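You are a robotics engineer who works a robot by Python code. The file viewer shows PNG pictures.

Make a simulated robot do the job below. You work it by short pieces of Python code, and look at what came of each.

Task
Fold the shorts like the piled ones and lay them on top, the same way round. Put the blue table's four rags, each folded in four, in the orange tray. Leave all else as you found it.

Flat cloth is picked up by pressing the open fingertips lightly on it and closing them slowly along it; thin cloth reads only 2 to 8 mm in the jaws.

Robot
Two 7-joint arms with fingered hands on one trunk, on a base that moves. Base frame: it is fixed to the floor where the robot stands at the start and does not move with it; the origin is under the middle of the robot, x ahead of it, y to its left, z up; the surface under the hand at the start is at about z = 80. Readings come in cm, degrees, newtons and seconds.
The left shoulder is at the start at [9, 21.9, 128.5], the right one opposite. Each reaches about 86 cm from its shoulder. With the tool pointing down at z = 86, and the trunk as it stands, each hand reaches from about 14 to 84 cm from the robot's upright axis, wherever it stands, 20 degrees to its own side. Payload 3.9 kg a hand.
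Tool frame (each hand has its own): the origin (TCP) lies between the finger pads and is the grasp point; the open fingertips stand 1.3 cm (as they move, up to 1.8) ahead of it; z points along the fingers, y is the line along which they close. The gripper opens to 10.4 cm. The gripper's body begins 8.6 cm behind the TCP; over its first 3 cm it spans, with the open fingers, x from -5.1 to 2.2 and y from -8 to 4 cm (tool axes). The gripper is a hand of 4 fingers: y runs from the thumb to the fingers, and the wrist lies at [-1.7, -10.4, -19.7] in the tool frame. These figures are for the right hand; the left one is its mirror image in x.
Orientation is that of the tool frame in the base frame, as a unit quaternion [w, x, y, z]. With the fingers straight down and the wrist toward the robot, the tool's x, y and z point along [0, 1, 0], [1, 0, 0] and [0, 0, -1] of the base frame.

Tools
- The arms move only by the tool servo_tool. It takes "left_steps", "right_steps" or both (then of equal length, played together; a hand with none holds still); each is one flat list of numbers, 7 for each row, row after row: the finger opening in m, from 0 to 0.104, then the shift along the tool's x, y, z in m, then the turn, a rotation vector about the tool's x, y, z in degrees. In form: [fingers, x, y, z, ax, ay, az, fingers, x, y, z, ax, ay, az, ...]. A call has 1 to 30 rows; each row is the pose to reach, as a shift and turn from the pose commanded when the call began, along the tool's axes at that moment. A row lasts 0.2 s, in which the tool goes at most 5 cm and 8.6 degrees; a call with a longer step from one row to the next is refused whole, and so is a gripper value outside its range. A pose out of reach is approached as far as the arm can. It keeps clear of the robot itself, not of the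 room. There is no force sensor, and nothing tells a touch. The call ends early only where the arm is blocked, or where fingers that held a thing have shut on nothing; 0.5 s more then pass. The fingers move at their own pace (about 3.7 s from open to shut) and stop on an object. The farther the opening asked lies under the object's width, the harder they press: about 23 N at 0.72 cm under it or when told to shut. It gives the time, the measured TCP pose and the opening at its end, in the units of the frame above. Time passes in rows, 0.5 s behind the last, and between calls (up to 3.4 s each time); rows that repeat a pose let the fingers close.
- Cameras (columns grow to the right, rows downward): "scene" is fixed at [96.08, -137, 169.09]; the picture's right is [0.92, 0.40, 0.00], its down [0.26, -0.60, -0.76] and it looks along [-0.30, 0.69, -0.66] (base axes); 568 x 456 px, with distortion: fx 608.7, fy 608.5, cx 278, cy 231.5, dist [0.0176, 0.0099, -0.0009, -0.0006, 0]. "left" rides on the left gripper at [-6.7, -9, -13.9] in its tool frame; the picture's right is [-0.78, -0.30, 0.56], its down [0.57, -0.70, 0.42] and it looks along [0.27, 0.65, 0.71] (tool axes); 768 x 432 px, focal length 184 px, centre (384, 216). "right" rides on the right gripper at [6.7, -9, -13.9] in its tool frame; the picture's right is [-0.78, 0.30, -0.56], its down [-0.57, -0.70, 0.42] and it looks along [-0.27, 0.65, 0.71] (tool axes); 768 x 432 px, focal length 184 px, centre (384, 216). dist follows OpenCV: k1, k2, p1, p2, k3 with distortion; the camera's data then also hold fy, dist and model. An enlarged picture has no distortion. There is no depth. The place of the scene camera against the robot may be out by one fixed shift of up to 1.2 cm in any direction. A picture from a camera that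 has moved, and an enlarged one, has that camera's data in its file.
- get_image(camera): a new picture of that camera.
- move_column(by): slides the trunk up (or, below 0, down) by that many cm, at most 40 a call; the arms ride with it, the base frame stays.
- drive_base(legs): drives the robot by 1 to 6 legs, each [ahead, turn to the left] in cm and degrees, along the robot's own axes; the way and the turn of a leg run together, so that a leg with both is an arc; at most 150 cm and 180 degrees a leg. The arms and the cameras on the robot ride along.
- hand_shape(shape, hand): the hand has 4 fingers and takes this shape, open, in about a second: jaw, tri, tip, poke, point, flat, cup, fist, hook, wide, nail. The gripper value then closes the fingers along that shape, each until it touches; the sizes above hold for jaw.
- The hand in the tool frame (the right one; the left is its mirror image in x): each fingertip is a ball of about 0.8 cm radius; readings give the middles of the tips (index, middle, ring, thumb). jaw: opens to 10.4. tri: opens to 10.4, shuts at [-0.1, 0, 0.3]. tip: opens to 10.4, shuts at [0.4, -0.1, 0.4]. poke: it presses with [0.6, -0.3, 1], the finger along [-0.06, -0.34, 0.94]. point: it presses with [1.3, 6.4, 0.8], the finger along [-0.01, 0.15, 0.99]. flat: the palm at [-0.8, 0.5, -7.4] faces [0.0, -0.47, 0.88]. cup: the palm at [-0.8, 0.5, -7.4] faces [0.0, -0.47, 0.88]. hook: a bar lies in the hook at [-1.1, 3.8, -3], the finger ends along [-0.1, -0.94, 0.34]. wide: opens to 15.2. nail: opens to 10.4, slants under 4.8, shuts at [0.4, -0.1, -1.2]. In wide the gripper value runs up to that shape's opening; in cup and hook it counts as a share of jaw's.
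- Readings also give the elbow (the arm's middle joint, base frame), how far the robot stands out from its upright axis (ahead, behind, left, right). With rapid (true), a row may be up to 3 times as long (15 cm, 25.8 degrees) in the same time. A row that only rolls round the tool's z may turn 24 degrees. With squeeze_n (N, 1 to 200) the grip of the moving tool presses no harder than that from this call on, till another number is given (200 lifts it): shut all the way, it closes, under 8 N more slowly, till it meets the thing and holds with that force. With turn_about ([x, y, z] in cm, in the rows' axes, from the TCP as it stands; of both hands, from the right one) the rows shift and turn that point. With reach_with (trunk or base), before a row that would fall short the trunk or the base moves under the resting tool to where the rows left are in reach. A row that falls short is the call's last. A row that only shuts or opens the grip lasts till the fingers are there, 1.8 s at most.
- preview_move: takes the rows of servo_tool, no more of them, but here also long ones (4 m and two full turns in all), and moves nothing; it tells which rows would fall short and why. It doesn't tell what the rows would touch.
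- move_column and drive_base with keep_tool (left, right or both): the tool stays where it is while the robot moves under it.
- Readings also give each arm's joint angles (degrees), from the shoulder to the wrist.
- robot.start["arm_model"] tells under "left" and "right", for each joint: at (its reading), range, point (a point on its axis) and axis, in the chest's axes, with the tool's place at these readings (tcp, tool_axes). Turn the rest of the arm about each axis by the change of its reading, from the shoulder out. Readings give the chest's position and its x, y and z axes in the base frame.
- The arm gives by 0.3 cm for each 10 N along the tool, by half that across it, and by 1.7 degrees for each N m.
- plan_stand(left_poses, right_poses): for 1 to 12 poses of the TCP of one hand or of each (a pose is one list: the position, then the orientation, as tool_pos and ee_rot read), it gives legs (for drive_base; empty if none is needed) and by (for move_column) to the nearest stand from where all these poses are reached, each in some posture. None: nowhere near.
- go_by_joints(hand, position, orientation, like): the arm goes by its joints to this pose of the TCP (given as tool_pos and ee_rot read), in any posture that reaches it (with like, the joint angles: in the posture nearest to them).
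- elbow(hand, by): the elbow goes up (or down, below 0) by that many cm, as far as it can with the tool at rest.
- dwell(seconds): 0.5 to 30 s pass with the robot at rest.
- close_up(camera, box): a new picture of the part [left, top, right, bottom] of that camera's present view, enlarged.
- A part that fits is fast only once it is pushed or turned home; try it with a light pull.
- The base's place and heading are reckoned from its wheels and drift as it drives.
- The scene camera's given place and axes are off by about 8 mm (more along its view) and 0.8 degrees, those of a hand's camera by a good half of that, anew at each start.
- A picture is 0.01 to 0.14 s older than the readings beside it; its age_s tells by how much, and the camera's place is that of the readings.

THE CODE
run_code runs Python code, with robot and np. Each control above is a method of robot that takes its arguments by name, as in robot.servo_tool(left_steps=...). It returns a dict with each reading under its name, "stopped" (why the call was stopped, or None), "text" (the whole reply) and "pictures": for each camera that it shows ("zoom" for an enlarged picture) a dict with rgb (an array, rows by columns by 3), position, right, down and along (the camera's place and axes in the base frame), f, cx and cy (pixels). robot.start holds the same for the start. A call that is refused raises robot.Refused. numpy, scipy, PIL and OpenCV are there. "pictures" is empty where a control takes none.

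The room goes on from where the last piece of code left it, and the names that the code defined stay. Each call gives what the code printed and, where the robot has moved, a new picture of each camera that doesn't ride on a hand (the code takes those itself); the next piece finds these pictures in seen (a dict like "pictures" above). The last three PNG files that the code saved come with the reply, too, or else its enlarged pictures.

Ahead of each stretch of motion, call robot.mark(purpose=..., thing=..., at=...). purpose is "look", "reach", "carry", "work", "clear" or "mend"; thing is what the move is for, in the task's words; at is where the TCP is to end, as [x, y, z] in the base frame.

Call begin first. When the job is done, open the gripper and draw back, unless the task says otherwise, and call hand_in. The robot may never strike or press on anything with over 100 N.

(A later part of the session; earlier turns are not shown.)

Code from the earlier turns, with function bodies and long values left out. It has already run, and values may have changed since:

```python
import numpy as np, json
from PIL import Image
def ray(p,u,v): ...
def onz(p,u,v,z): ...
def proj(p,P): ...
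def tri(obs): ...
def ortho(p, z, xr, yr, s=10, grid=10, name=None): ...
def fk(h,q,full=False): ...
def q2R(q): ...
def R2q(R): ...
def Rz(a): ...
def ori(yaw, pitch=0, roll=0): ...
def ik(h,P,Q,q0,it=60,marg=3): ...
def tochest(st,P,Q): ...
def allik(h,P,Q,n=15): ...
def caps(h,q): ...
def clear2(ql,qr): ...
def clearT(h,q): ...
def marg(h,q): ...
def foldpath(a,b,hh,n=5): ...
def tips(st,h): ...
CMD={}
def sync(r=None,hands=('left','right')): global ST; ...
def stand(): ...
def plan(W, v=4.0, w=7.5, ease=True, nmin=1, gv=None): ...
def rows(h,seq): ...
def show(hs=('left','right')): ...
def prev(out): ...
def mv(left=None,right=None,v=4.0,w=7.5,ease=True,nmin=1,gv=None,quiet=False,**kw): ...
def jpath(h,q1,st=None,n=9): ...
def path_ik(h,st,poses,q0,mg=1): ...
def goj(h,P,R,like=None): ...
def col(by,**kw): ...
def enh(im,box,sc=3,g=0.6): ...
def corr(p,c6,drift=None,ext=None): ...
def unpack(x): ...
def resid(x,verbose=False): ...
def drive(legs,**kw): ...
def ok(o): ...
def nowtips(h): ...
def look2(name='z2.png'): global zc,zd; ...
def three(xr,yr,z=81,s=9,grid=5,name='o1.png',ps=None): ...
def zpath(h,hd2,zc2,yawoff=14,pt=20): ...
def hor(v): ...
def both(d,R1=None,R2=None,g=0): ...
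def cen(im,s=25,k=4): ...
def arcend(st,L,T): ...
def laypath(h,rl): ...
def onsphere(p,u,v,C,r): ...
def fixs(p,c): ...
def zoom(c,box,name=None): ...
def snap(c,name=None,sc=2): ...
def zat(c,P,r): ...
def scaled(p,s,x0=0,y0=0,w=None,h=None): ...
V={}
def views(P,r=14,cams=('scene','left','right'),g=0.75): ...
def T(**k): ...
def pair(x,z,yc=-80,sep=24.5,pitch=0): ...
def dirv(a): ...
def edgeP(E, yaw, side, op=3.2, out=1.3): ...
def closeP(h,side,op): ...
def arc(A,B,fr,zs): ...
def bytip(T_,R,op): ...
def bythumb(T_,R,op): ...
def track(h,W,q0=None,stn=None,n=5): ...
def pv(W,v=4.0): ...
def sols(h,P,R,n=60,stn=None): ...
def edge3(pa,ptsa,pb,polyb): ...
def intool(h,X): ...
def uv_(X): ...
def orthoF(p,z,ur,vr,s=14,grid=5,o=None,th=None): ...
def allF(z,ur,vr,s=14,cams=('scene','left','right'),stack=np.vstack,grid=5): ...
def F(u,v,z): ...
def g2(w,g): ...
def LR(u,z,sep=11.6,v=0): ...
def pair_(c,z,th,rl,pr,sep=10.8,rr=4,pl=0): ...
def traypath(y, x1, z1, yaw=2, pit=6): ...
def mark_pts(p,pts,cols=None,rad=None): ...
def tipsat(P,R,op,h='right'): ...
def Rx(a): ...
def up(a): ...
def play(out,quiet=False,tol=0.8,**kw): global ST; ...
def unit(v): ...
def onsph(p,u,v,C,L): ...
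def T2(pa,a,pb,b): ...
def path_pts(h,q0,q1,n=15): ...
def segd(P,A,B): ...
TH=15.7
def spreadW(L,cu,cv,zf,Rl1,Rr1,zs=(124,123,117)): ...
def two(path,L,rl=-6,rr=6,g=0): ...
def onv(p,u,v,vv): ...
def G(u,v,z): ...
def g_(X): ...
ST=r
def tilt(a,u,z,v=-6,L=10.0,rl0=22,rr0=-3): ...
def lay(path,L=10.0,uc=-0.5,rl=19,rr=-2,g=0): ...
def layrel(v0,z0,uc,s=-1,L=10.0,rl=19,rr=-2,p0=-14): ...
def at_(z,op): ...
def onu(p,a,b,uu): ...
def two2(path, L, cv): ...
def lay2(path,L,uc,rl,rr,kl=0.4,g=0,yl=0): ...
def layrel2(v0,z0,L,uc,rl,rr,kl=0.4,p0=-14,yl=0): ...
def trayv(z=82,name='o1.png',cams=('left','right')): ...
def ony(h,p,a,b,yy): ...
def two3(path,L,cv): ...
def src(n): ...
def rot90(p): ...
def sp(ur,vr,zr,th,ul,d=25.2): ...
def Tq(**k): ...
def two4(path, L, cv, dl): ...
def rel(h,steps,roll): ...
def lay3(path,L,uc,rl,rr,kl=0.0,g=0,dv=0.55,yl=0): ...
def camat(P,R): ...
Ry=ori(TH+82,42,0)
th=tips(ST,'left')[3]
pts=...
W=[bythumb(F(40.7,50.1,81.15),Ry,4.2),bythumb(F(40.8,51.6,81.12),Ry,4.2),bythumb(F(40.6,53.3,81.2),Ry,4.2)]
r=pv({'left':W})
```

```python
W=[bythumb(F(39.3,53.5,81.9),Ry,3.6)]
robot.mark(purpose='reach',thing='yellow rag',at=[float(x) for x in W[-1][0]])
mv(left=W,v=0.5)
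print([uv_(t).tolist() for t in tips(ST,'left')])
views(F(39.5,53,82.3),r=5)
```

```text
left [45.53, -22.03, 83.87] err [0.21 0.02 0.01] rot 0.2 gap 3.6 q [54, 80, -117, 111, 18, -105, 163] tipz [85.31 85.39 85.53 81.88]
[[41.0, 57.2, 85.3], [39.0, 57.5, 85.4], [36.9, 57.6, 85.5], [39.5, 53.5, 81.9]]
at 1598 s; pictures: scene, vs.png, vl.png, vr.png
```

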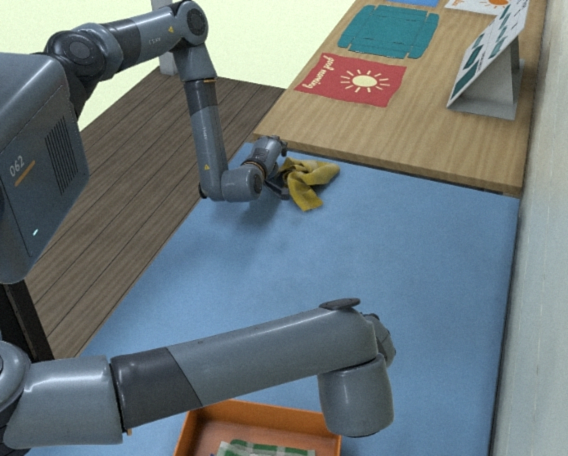

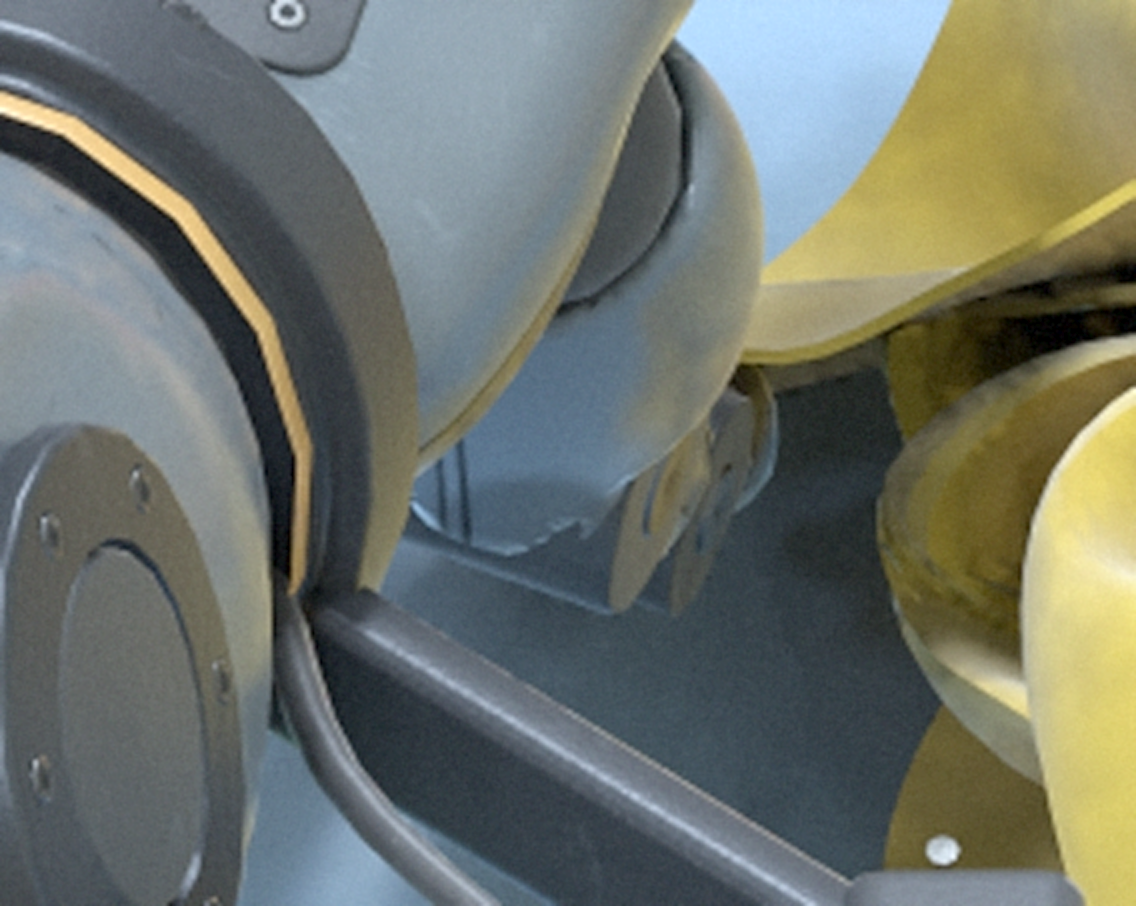

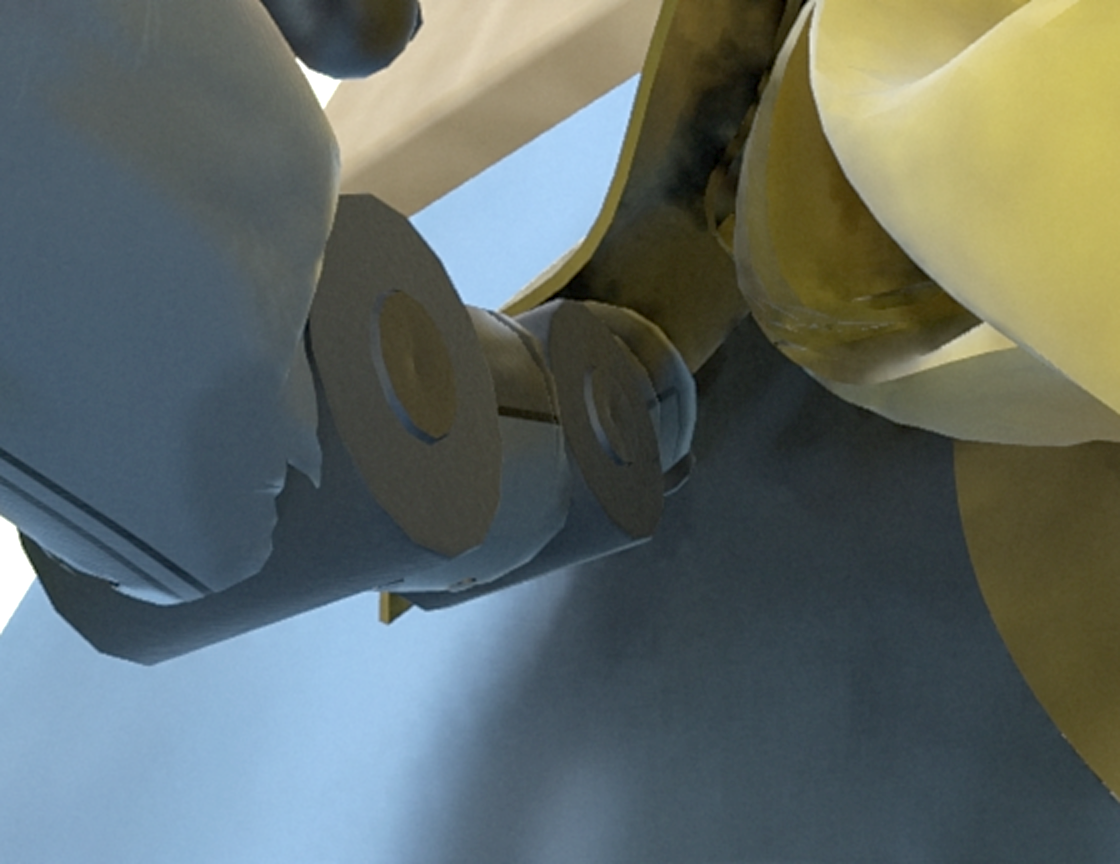

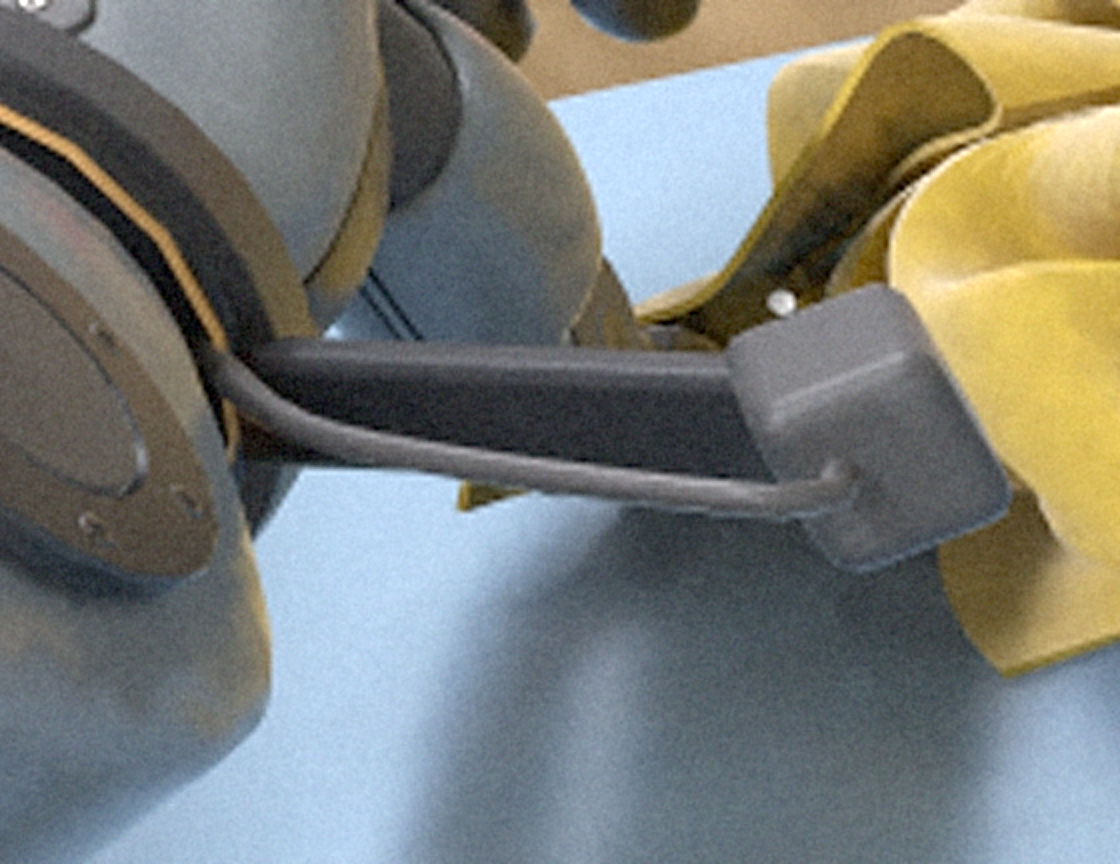

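```python
print([np.round(onv(V['l'],385,622,vv),1) for vv in (51,51.5,52)], uv_(T(l=(385,622),r=(462,508))))
for X,er in edge3(V['s'],[(760,355),(820,350),(900,315),(1000,260)],V['l'],[(505,310),(550,280),(590,245),(615,190),(640,80),(660,0)]): print('e1',uv_(X),round(er,2))
```

```text
[ 47.  -29.1  84. ] [0.28 0.28]
[array([37.8, 51. , 82.3]), array([37.6, 51.5, 82.1]), array([37.3, 52. , 81.9])] [39.3 48.  84. ]
e1 [41.  53.  83.5] 0.0
e1 [41.6 52.3 84.1] 0.0
e1 [42.2 51.9 84.7] 0.0
e1 [42.5 53.1 84.5] 0.35
at 1598 s; pictures: none, as the robot has not moved
```

```python
Tt=F(39.35,53.65,81.95)
W=[bythumb(Tt,Ry,2.4),bythumb(Tt,Ry,1.2),bythumb(Tt,Ry,0.0)]
r=pv({'left':W})
if 'every row is in reach' in r['text']:
    robot.mark(purpose='reach',thing='yellow rag',at=[float(x) for x in W[-1][0]])
    mv(left=W,v=1.0,gv=0.5)
    print([uv_(t).tolist() for t in tips(ST,'left')])
    views(F(39.5,53.5,82.3),r=5,cams=('scene','left'))
    W=[(F(41,53,88),ori(TH+72,36,4),0),(F(44,48,98),ori(TH+48,22,15),0),(F(48,34,113),ori(TH+2,8,32),0),(F(52,18,124),ori(TH-42,0,45),0)]
    track('left',W,n=8); r=pv({'left':W})
```

```text
every row is in reach
left fingertips at the last pose, as now bent (base frame): [[46.2, -20.9, 84.2], [44.3, -21.2, 84.2], [42.2, -21.6, 84.4], [45.9, -25.0, 80.7]]
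left [45.64, -23.14, 82.71] err [0.13 0.07 0.  ] rot 0.2 gap 0.0 q [53, 78, -117, 110, 18, -106, 164] tipz [82.69 82.68 82.68 82.  ]
[[40.4, 54.7, 82.7], [38.6, 54.8, 82.7], [36.6, 54.4, 82.7], [39.3, 53.9, 82.0]]
left [ 47. -24.  88.] [  -5   76  -41  116   -9 -102  125] 0.0
left [ 52. -28.  98.] [-14  62  -8 131  -5 -96  76] 0.0
left [ 59. -40. 113.] [  19   55   -9  141   17 -112   25] 0.3
left [ 67. -55. 124.] [ 63  72 -33 140  54 -95  14] 0.8
every row is in reach
left fingertips at the last pose, as now bent (base frame): [[68.0, -54.9, 123.0], [68.4, -53.8, 124.4], [68.5, -52.8, 125.9], [67.2, -53.9, 123.9]]
at 1601 s; pictures: scene, vs.png, vl.png
```

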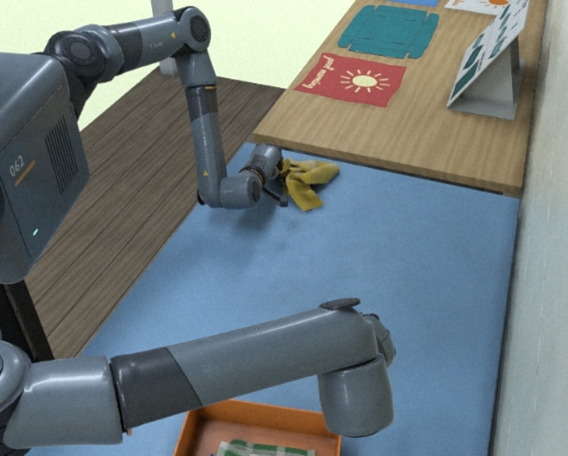

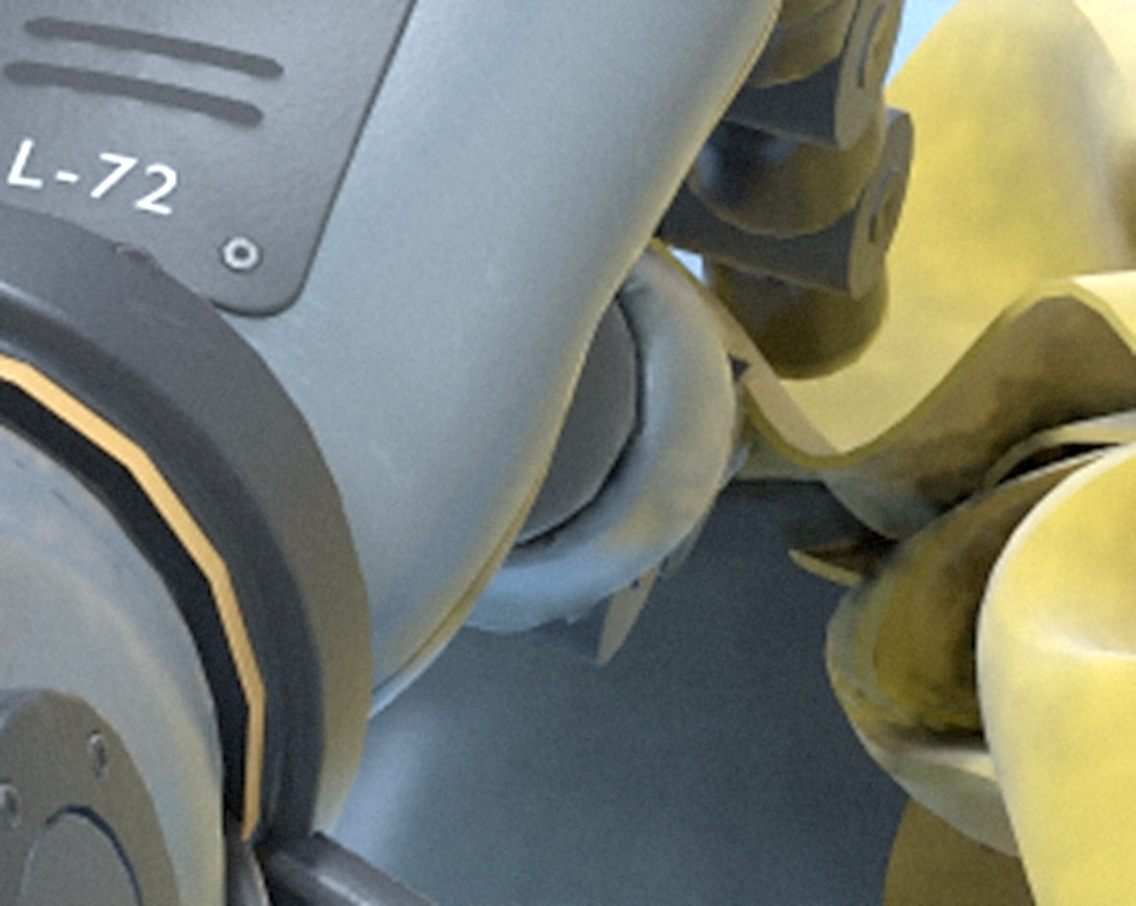

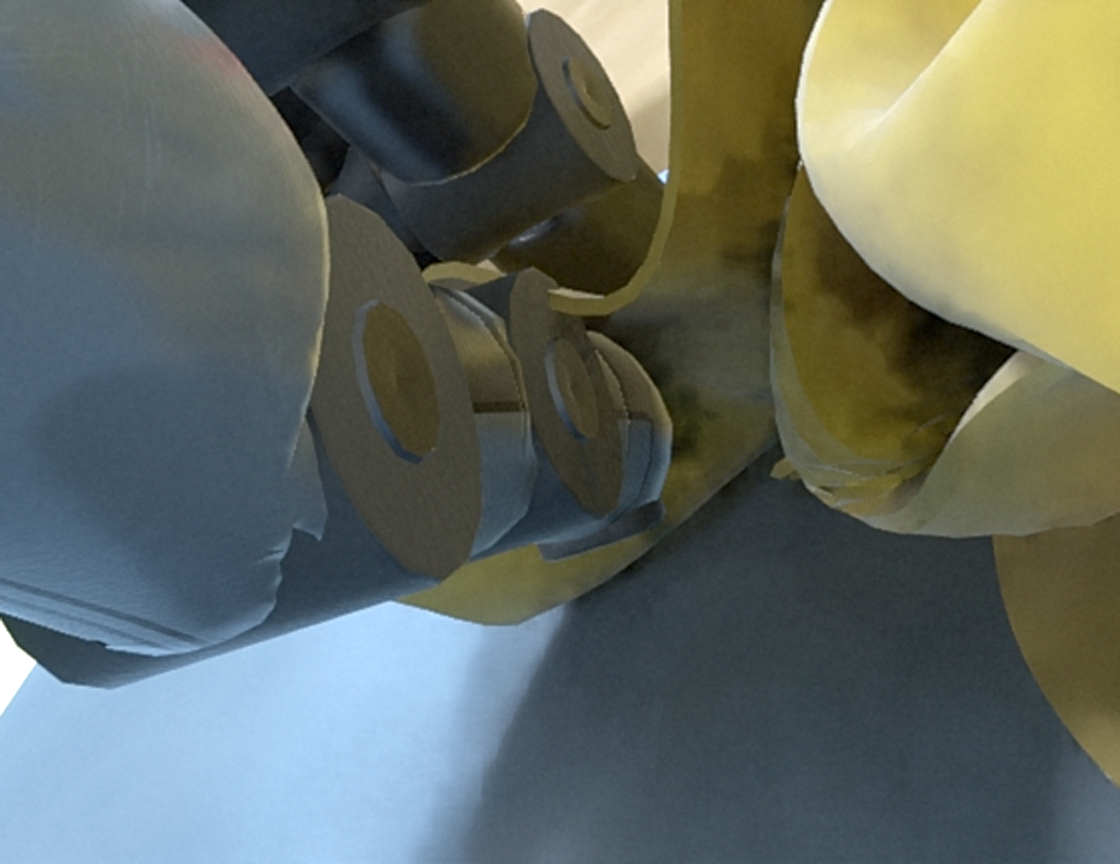

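```python
W=[(F(41.5,53,88),ori(TH+72,35,3),0),(F(46,48,98),ori(TH+46,19,12),0),(F(52,34,113),ori(TH+0,4,30),0),(F(54.5,18,124),ori(TH-42,0,45),0)]
track('left',W,n=8); r=pv({'left':W})
if 'every row is in reach' in r['text']:
    robot.mark(purpose='work',thing='yellow rag',at=[float(x) for x in W[-1][0]])
    mv(left=W,v=[2,3,3.5,3.5],w=7)
```

```text
left [ 48. -24.  88.] [  -4   77  -41  116   -8 -100  126] 0.0
left [ 53. -27.  98.] [-14  74  -8 130   8 -90  84] 0.0
left [ 63. -39. 113.] [ 37  92 -30 137  48 -89  47] 0.0
left [ 70. -54. 124.] [ 77  81 -50 136  58 -83  18] 0.0
every row is in reach
left fingertips at the last pose, as now bent (base frame): [[70.4, -54.3, 123.0], [70.8, -53.1, 124.4], [70.9, -52.1, 126.0], [69.6, -53.2, 123.9]]
left [69.98, -53.98, 123.9] err [ 0.18 -0.16 -0.1 ] rot 0.3 gap 0.0 q [108, 88, -84, 138, 62, -71, 24] tipz [123.2  124.36 125.98 124.06]
at 1606 s; pictures: scene
```

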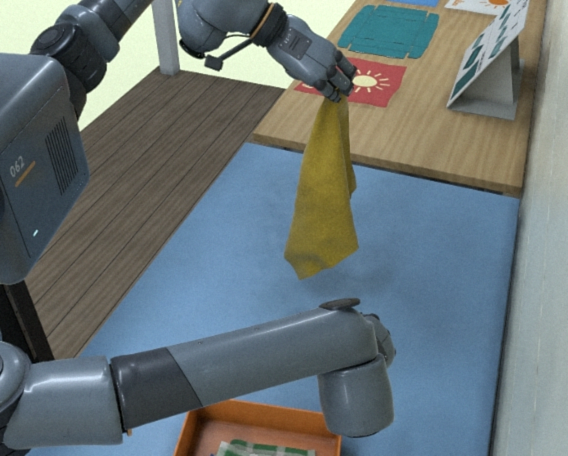

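```python
views(F(54.5,18,106),r=22)
```

```text
at 1608 s; pictures: vs.png, vl.png, vr.png
```

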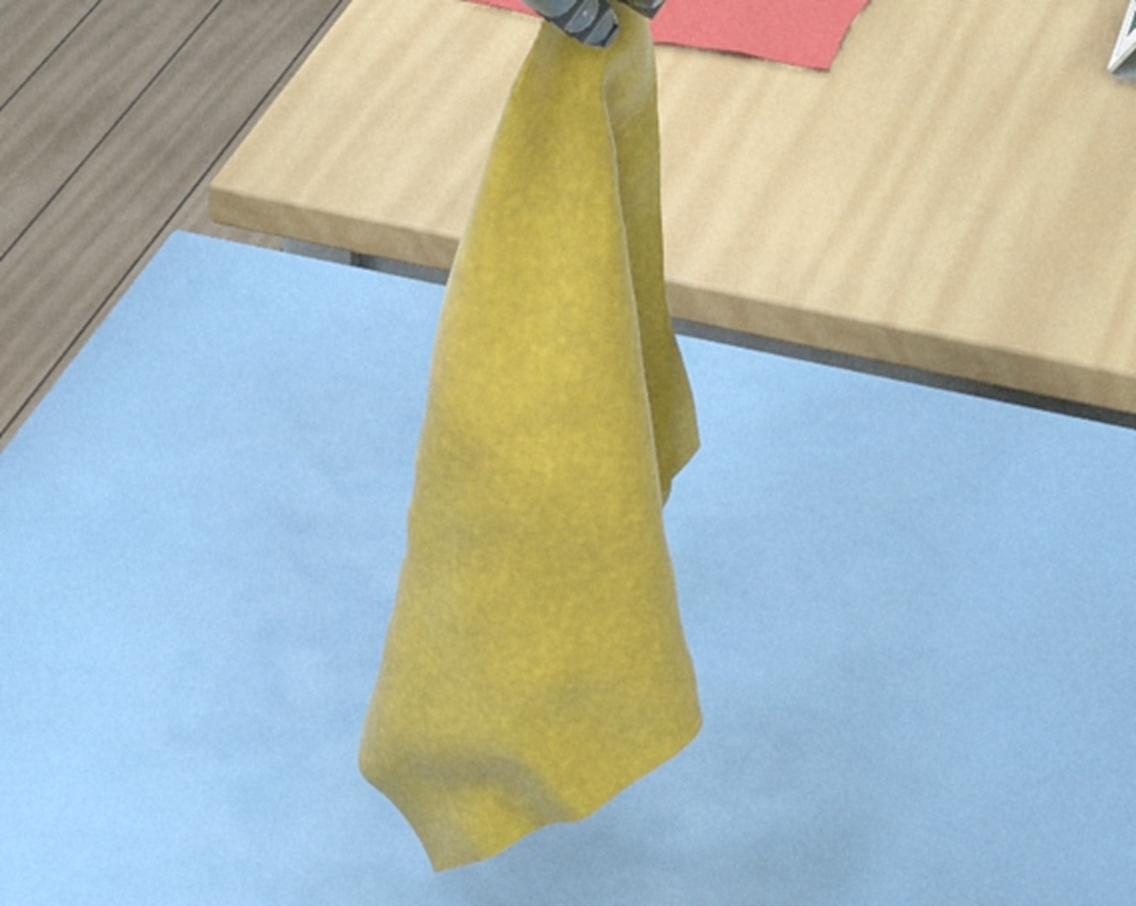

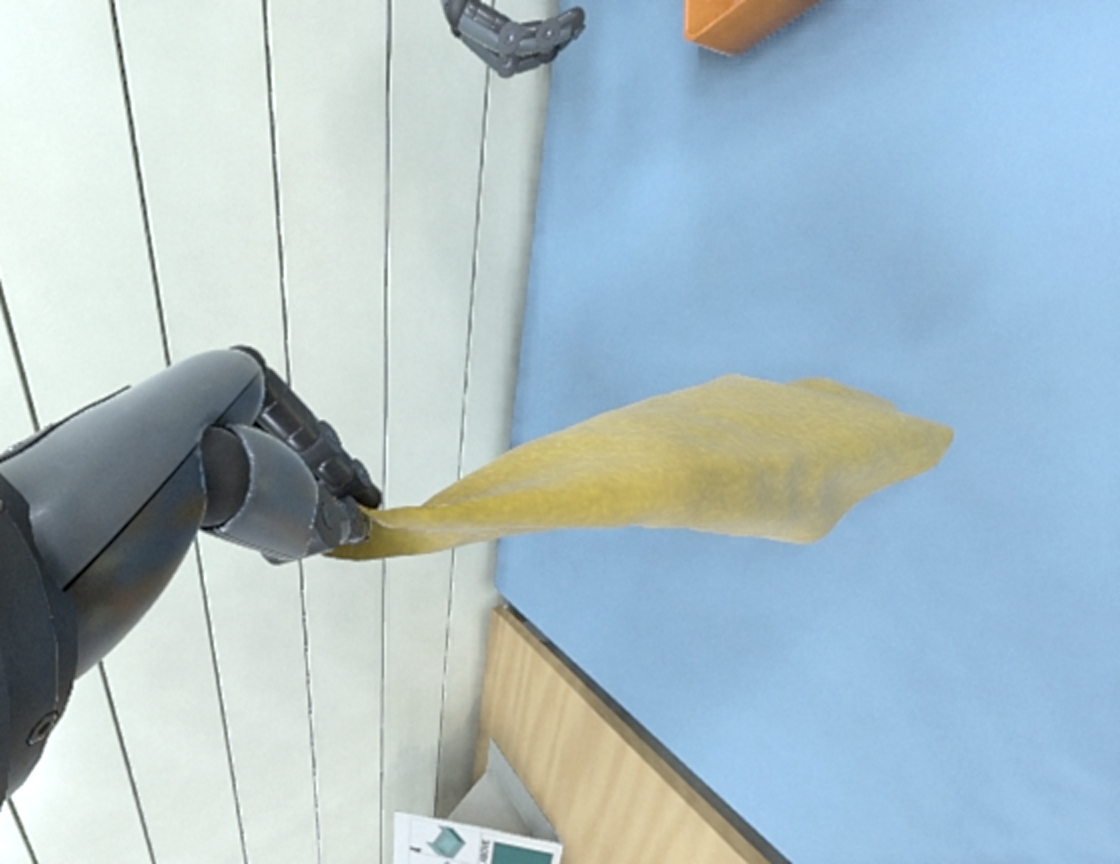

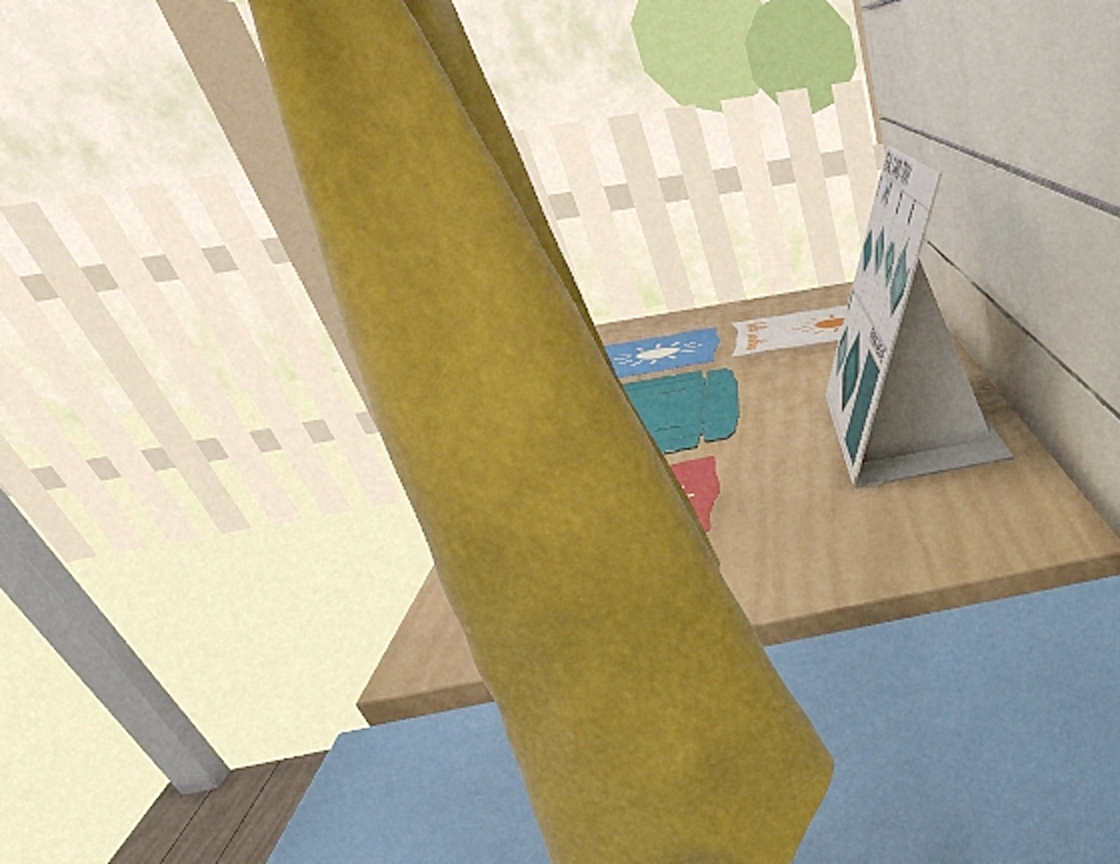

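```python
Pp=CMD['left'][0]
for vv in (18,21,24,27):
    X=np.array(onv(V['s'],700,445,vv)); print(X.round(1), np.linalg.norm(F(*X)-Pp).round(1))
print('bottom',uv_(T(s=(435,872),l=(953,432))),'lobeL',uv_(T(s=(362,772),l=(812,543))),'lobeR',uv_(T(s=(702,722),r=(833,765))),uv_(T(s=(702,722),l=(735,375))))
z=scaled(zat('scene',Pp-up(4),7),2); Image.fromarray((255*(z['rgb']/220.).clip(0,1)**0.7).astype(np.uint8)).save('vs.png')
z=zat('left',Pp-up(3),7); Image.fromarray((255*(z['rgb']/220.).clip(0,1)**0.6).astype(np.uint8)).save('vl.png')
z=zat('right',Pp-up(3),7); Image.fromarray((255*(z['rgb']/220.).clip(0,1)**0.6).astype(np.uint8)).save('vr.png')
```

```text
[ 59.9  18.  105.6] 19.2
[ 60.   21.  103.5] 21.4
[ 60.1  24.  101.3] 24.1
[60.1 27.  99.1] 27.1
[ 64.7 -54.4  80.3] [0.97 0.97]
[ 63.4 -48.4  84.5] [4.22 4.22]
[ 76.9 -54.9  94.4] [0.02 0.02]
[ 74.4 -56.5  92.8] [3.35 3.35]
bottom [49.4 18.8 80.3] lobeL [49.8 24.9 84.5] lobeR [61.  15.  94.4] [58.2 14.2 92.8]
at 1611 s; pictures: vs.png, vl.png, vr.png
```

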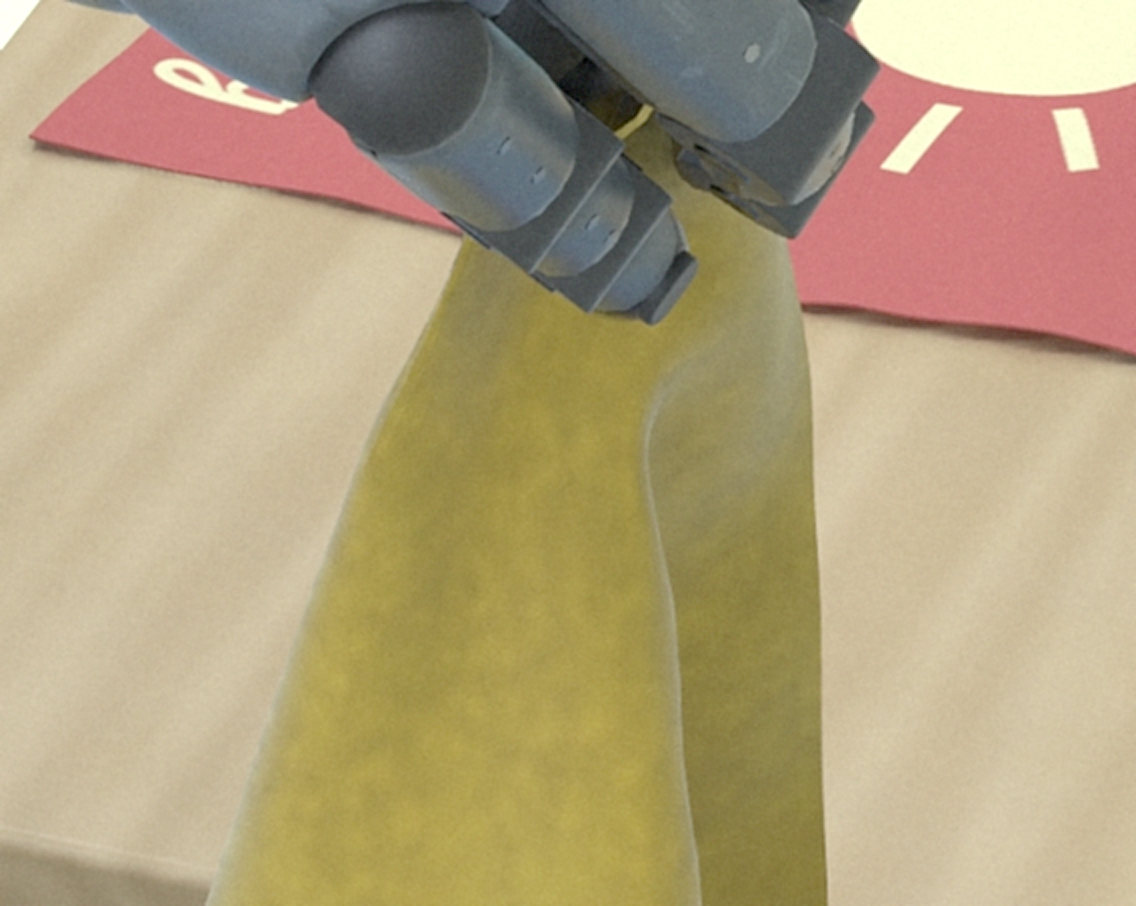

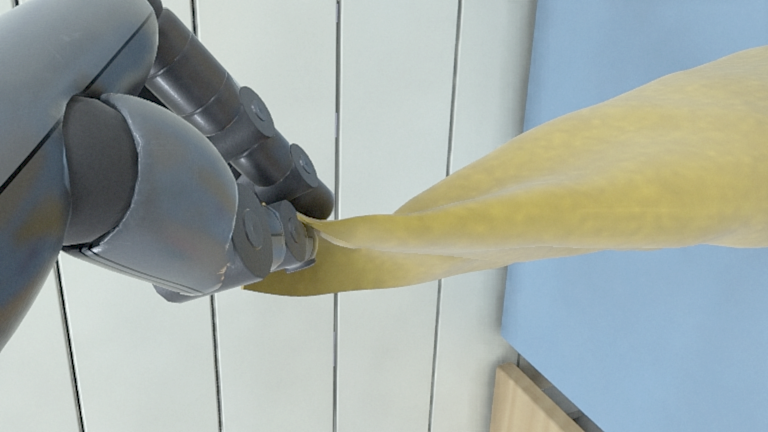

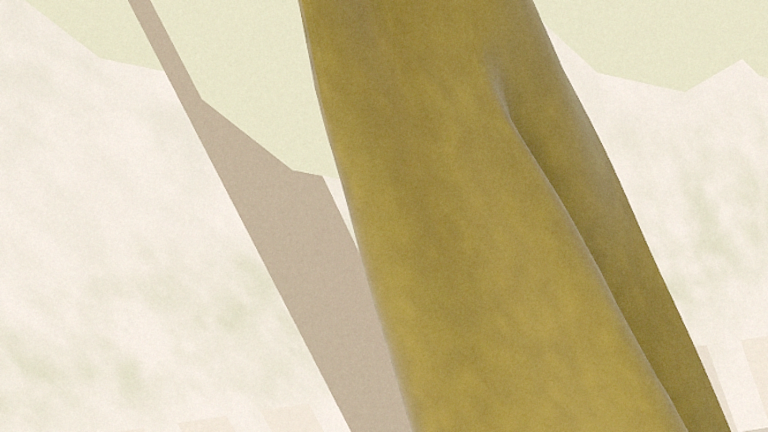

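```python
WL=[(F(51.5,15,124),ori(TH-87,0,45),0),(F(47,11,124),ori(TH-132,0,45),0)]
WR=[(F(58,-12,102),ori(TH+45,0,56),3.4),(F(58,-9,101),ori(TH+40,0,70),3.4)]
track('left',WL); track('right',WR)
r=pv({'left':WL,'right':WR})
if 'every row is in reach' in r['text']:
    robot.mark(purpose='reach',thing='yellow rag',at=[float(x) for x in WR[-1][0]])
    mv(left=WL,right=WR,v=3,w=5.5)
```

```text
left [ 68. -58. 124.] [ 71 102 -41 138 104 -43 -37] 0.0
left [ 64. -63. 124.] [ 49  77 -10 121 134 -73 -86] 0.0
right [ 81. -82. 102.] [ 46  48 -29  78 120 -78  -2] 0.0
right [ 80. -79. 101.] [ 38  35 -16  76 113 -81   6] 0.0
every row is in reach
left fingertips at the last pose, as now bent (base frame): [[64.4, -62.8, 123.1], [65.5, -63.6, 124.3], [66.5, -63.6, 125.9], [65.4, -62.4, 124.0]]
right fingertips at the last pose, as now bent (base frame): [[81.0, -76.7, 101.6], [81.6, -77.0, 99.8], [82.5, -77.6, 97.9], [78.7, -80.9, 100.8]]
left [64.73, -62.72, 123.82] err [ 0.26 -0.13 -0.18] rot 0.3 gap 0.0 q [104, 97, -75, 120, 159, -60, -107] tipz [123.05 124.29 125.9  124.09]
right [80.34, -79.06, 100.88] err [-0.13 -0.19 -0.12] rot 0.4 gap 3.32 q [50, 52, -44, 73, 141, -68, -5] tipz [101.54  99.74  97.88 100.83]
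at 1615 s; pictures: scene
```

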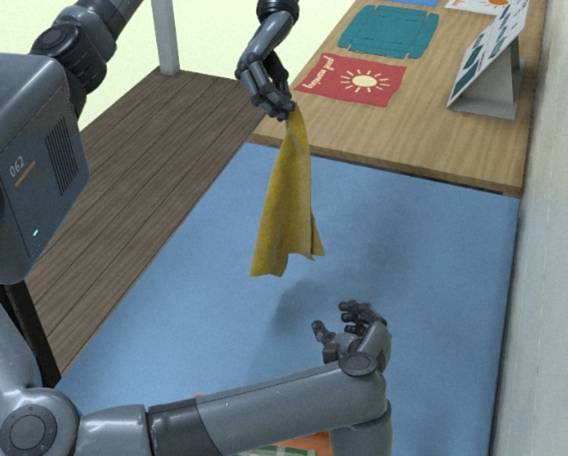

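```python
views(F(48,10,104),r=18)
```

```text
at 1617 s; pictures: vs.png, vl.png, vr.png
```

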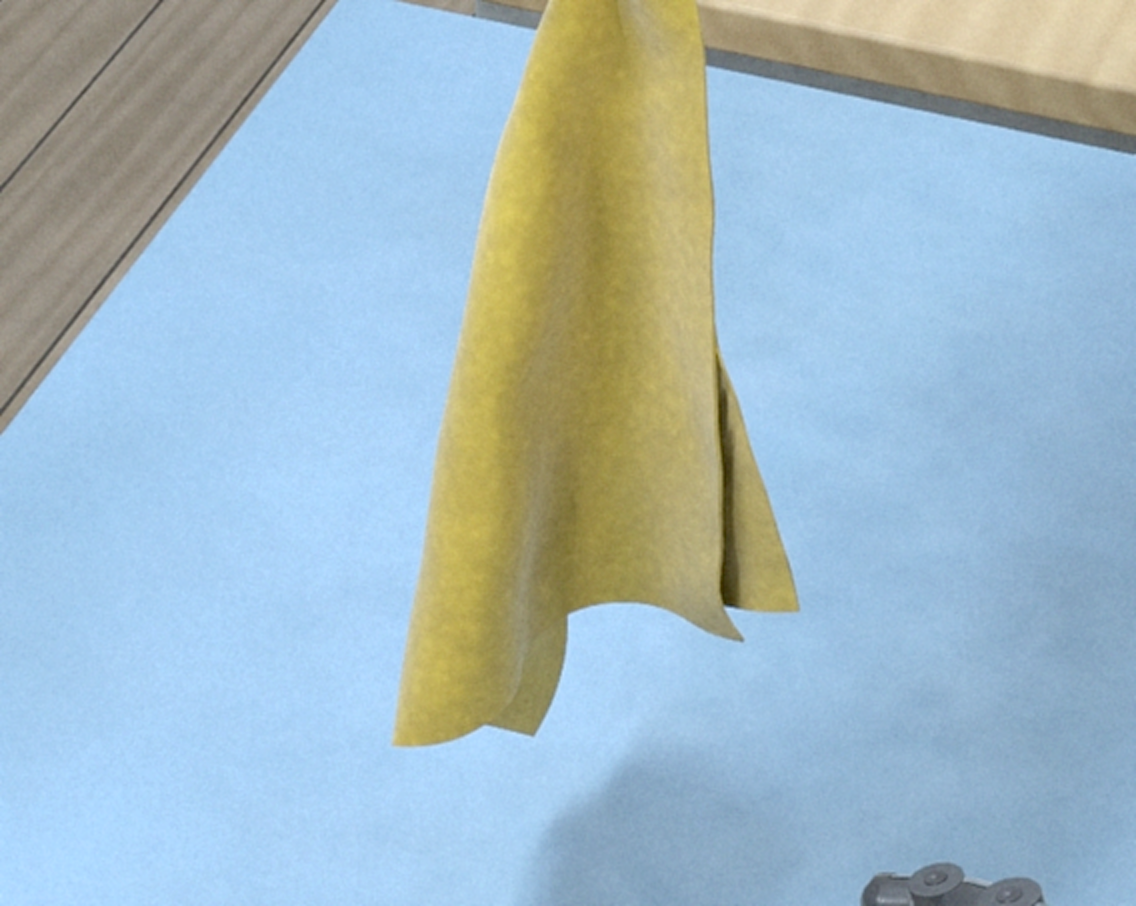

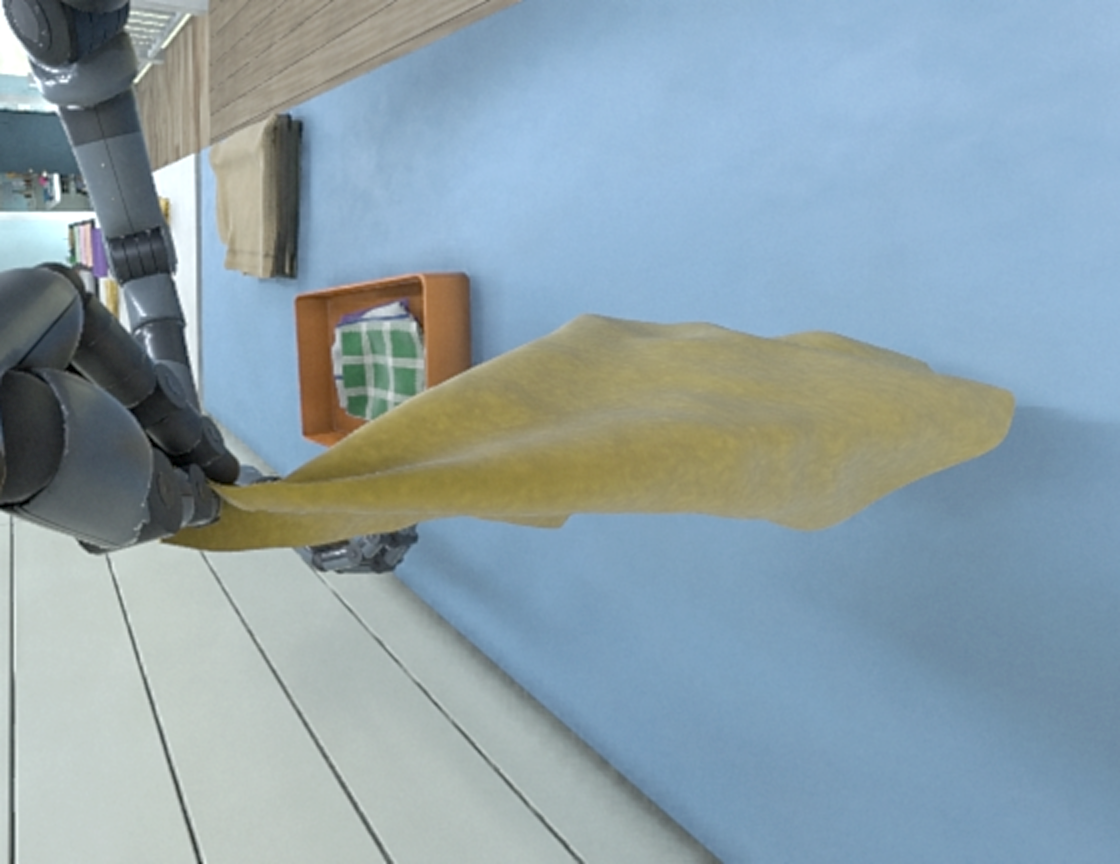

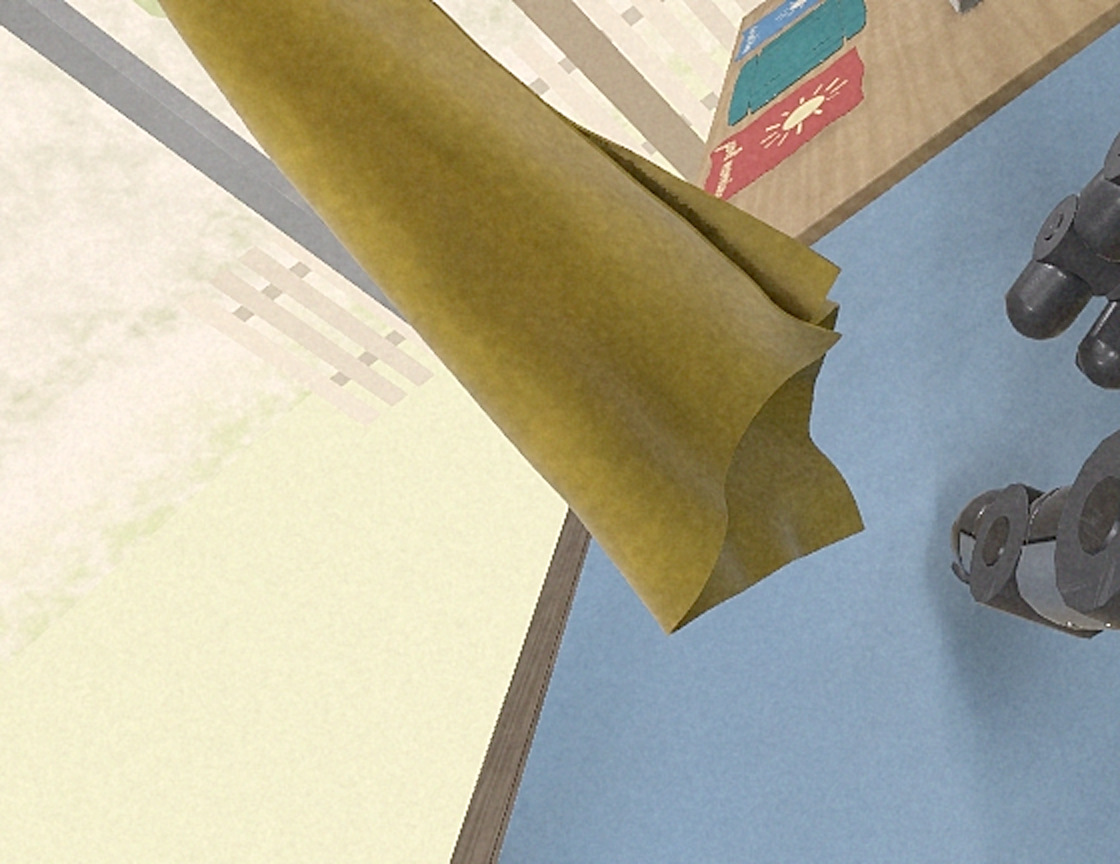

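```python
print(uv_(T(s=(745,640),r=(842,336))),uv_(T(s=(799,611),r=(841,270))))
views(F(53,8,99),r=7,cams=('scene','right'))
z=zat('left',F(53,8,99),10); V['l']=z; Image.fromarray(z['rgb']).save('vl.png')
```

```text
[ 72.1 -63.4  96.9] [0.18 0.18]
[ 74.1 -64.1  99.5] [0.22 0.22]
[54.1  8.2 96.9] [55.8  6.9 99.5]
at 1617 s; pictures: vs.png, vr.png, vl.png
```

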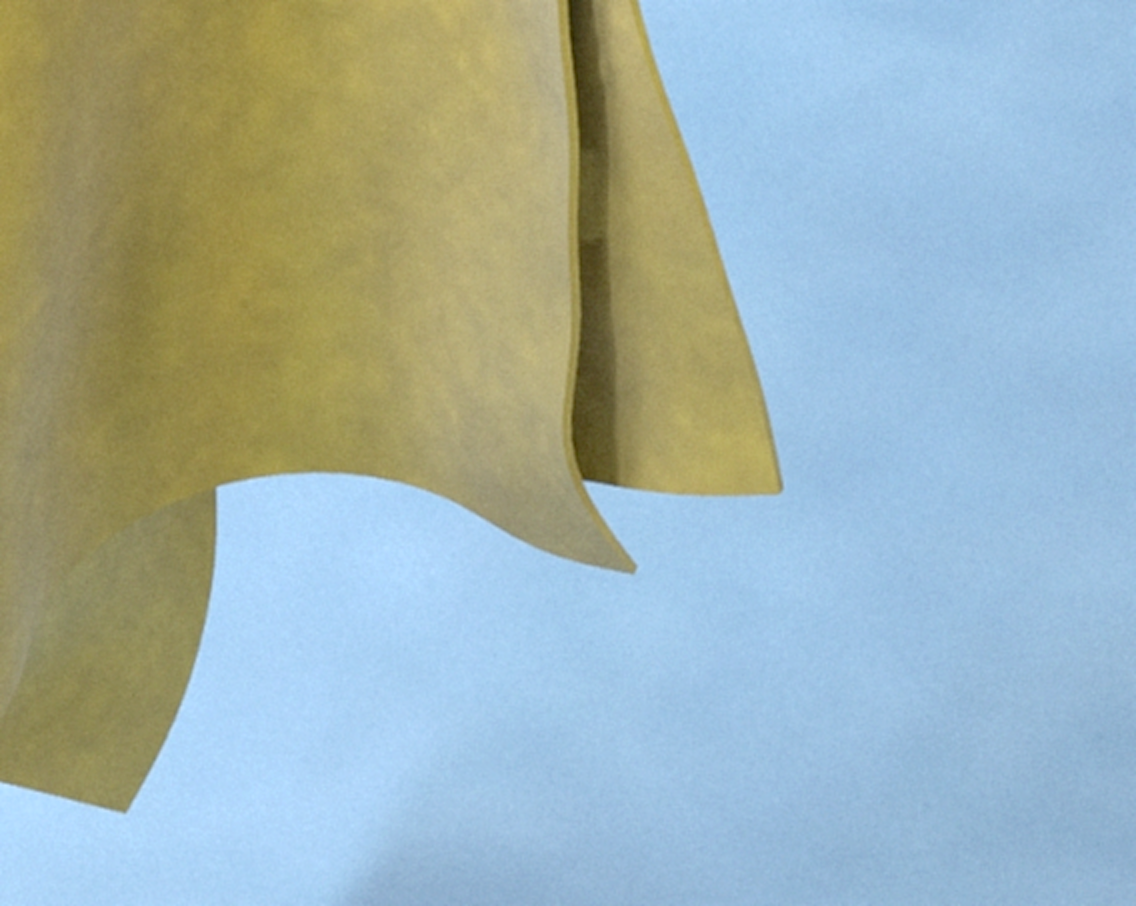

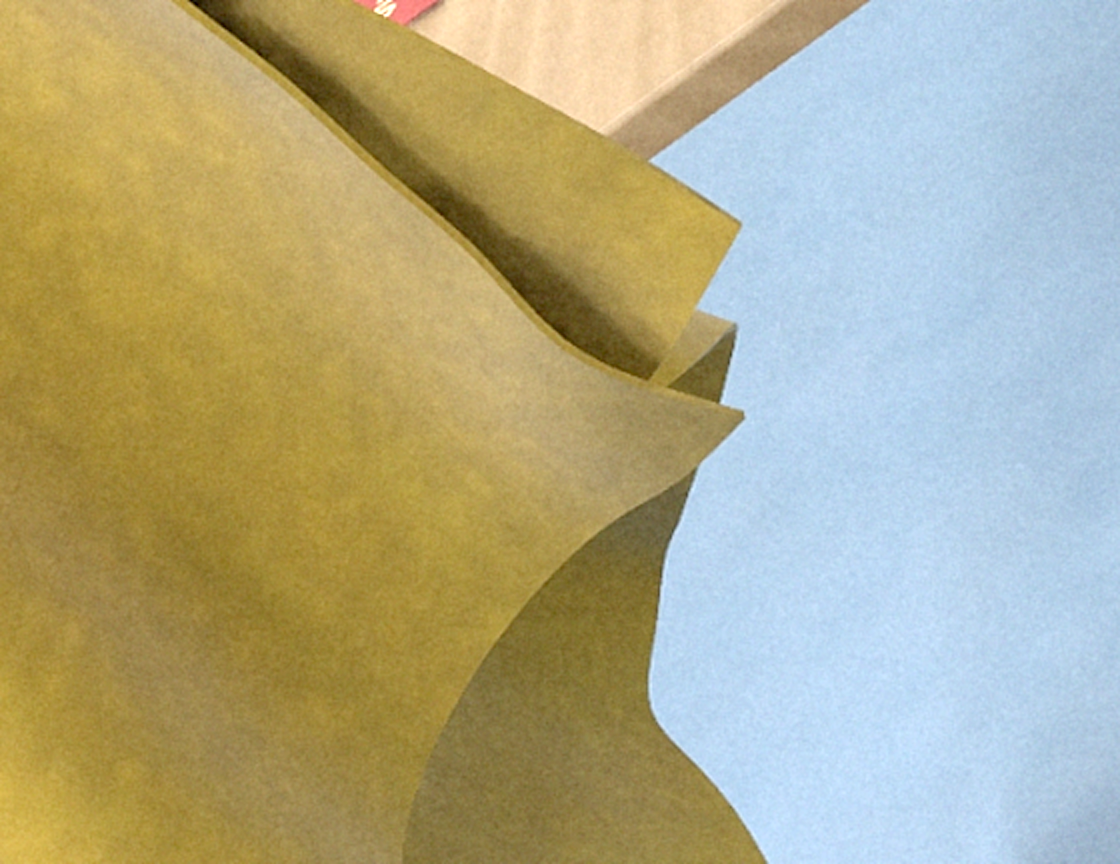

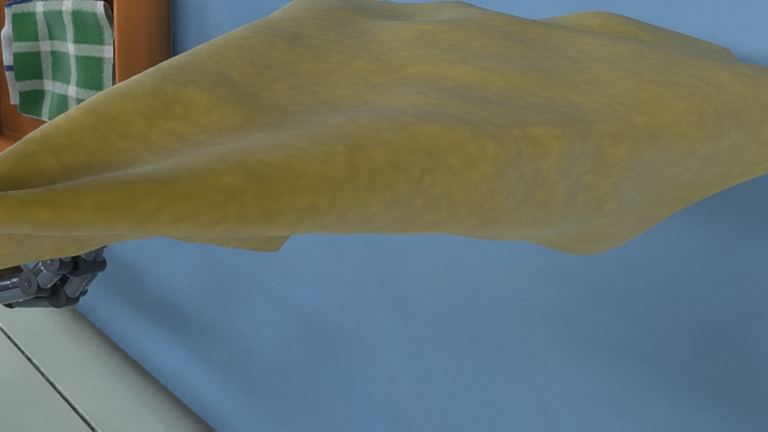

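```python
Pp=CMD['left'][0]
X2=T(s=(636,572),r=(746,415)); X1=T(s=(781,491),r=(741,223)); X1b=T(s=(781,491),l=(278,251)); X1c=T(r=(741,223),l=(278,251))
for X in (X2,X1,X1b,X1c): print(uv_(X),np.linalg.norm(X-Pp).round(1))
pr=[(746,415),(650,383),(560,340),(460,235),(350,140),(240,45),(180,0)]
for X,er in edge3(V['s'],[(595,510),(568,440),(575,320),(574,200),(570,80)],V['r'],pr): print('E2 edge',uv_(X),round(er,2))
pr=[(746,415),(690,470),(600,530),(520,610),(460,700),(410,810)]
for X,er in edge3(V['s'],[(560,555),(480,515),(400,482),(320,472),(220,487),(120,530)],V['r'],pr): print('E2 bottom',uv_(X),round(er,2))
pr=[(741,223),(650,165),(550,108),(450,52),(360,0)]
for X,er in edge3(V['s'],[(760,380),(715,240),(665,90)],V['r'],pr): print('E1 edge',uv_(X),round(er,2))
pr=[(741,223),(698,305),(650,380)]
for X,er in edge3(V['s'],[(700,495),(620,486),(585,481)],V['r'],pr): print('E1 bottom',uv_(X),round(er,2))
print(uv_(V['r']['position']),uv_(V['s']['position']))
```

```text
[ 72.  -63.3  96.9] [0.23 0.23]
[ 74.  -64.   99.5] [0.25 0.25]
[ 73.9 -64.3  99.7] [0.02 0.02]
[ 74.2 -64.4  99.6] [0.2 0.2]
[54.1  8.3 96.9] 28.2
[55.8  7.1 99.5] 26.4
[55.6  6.8 99.7] 26.1
[55.9  6.7 99.6] 26.4
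E2 edge [ 53.7   5.3 100.5] 0.14
E2 edge [53.3  7.4 99.6] 0.22
E2 edge [52.9 11.1 98.3] 0.07
E2 edge [52.4 16.7 95.3] 0.0
E2 edge [52.4 15.8 98.1] 0.0
E2 bottom [53.   8.4 96.8] 0.0
E2 bottom [51.9  9.3 96.6] 0.0
E2 bottom [50.9 10.3 96. ] 0.0
E2 bottom [49.9 10.7 95.8] 0.0
E2 bottom [48.6 10.6 95.4] 0.0
E2 bottom [47.5 10.  95.1] 0.01
E1 edge [ 55.4   3.5 104.3] 0.0
E1 edge [ 54.8   5.  104.9] 0.1
E1 edge [ 54.2   8.6 104.1] 0.32
E1 bottom [54.6  7.7 98.7] 0.0
E1 bottom [53.7  8.3 98.1] 0.08
E1 bottom [53.5  8.6 98. ] 0.28
[ 57.8 -22.6 111.5] [ 57.9 -69.7 169.3]
at 1617 s; pictures: none, as the robot has not moved
```

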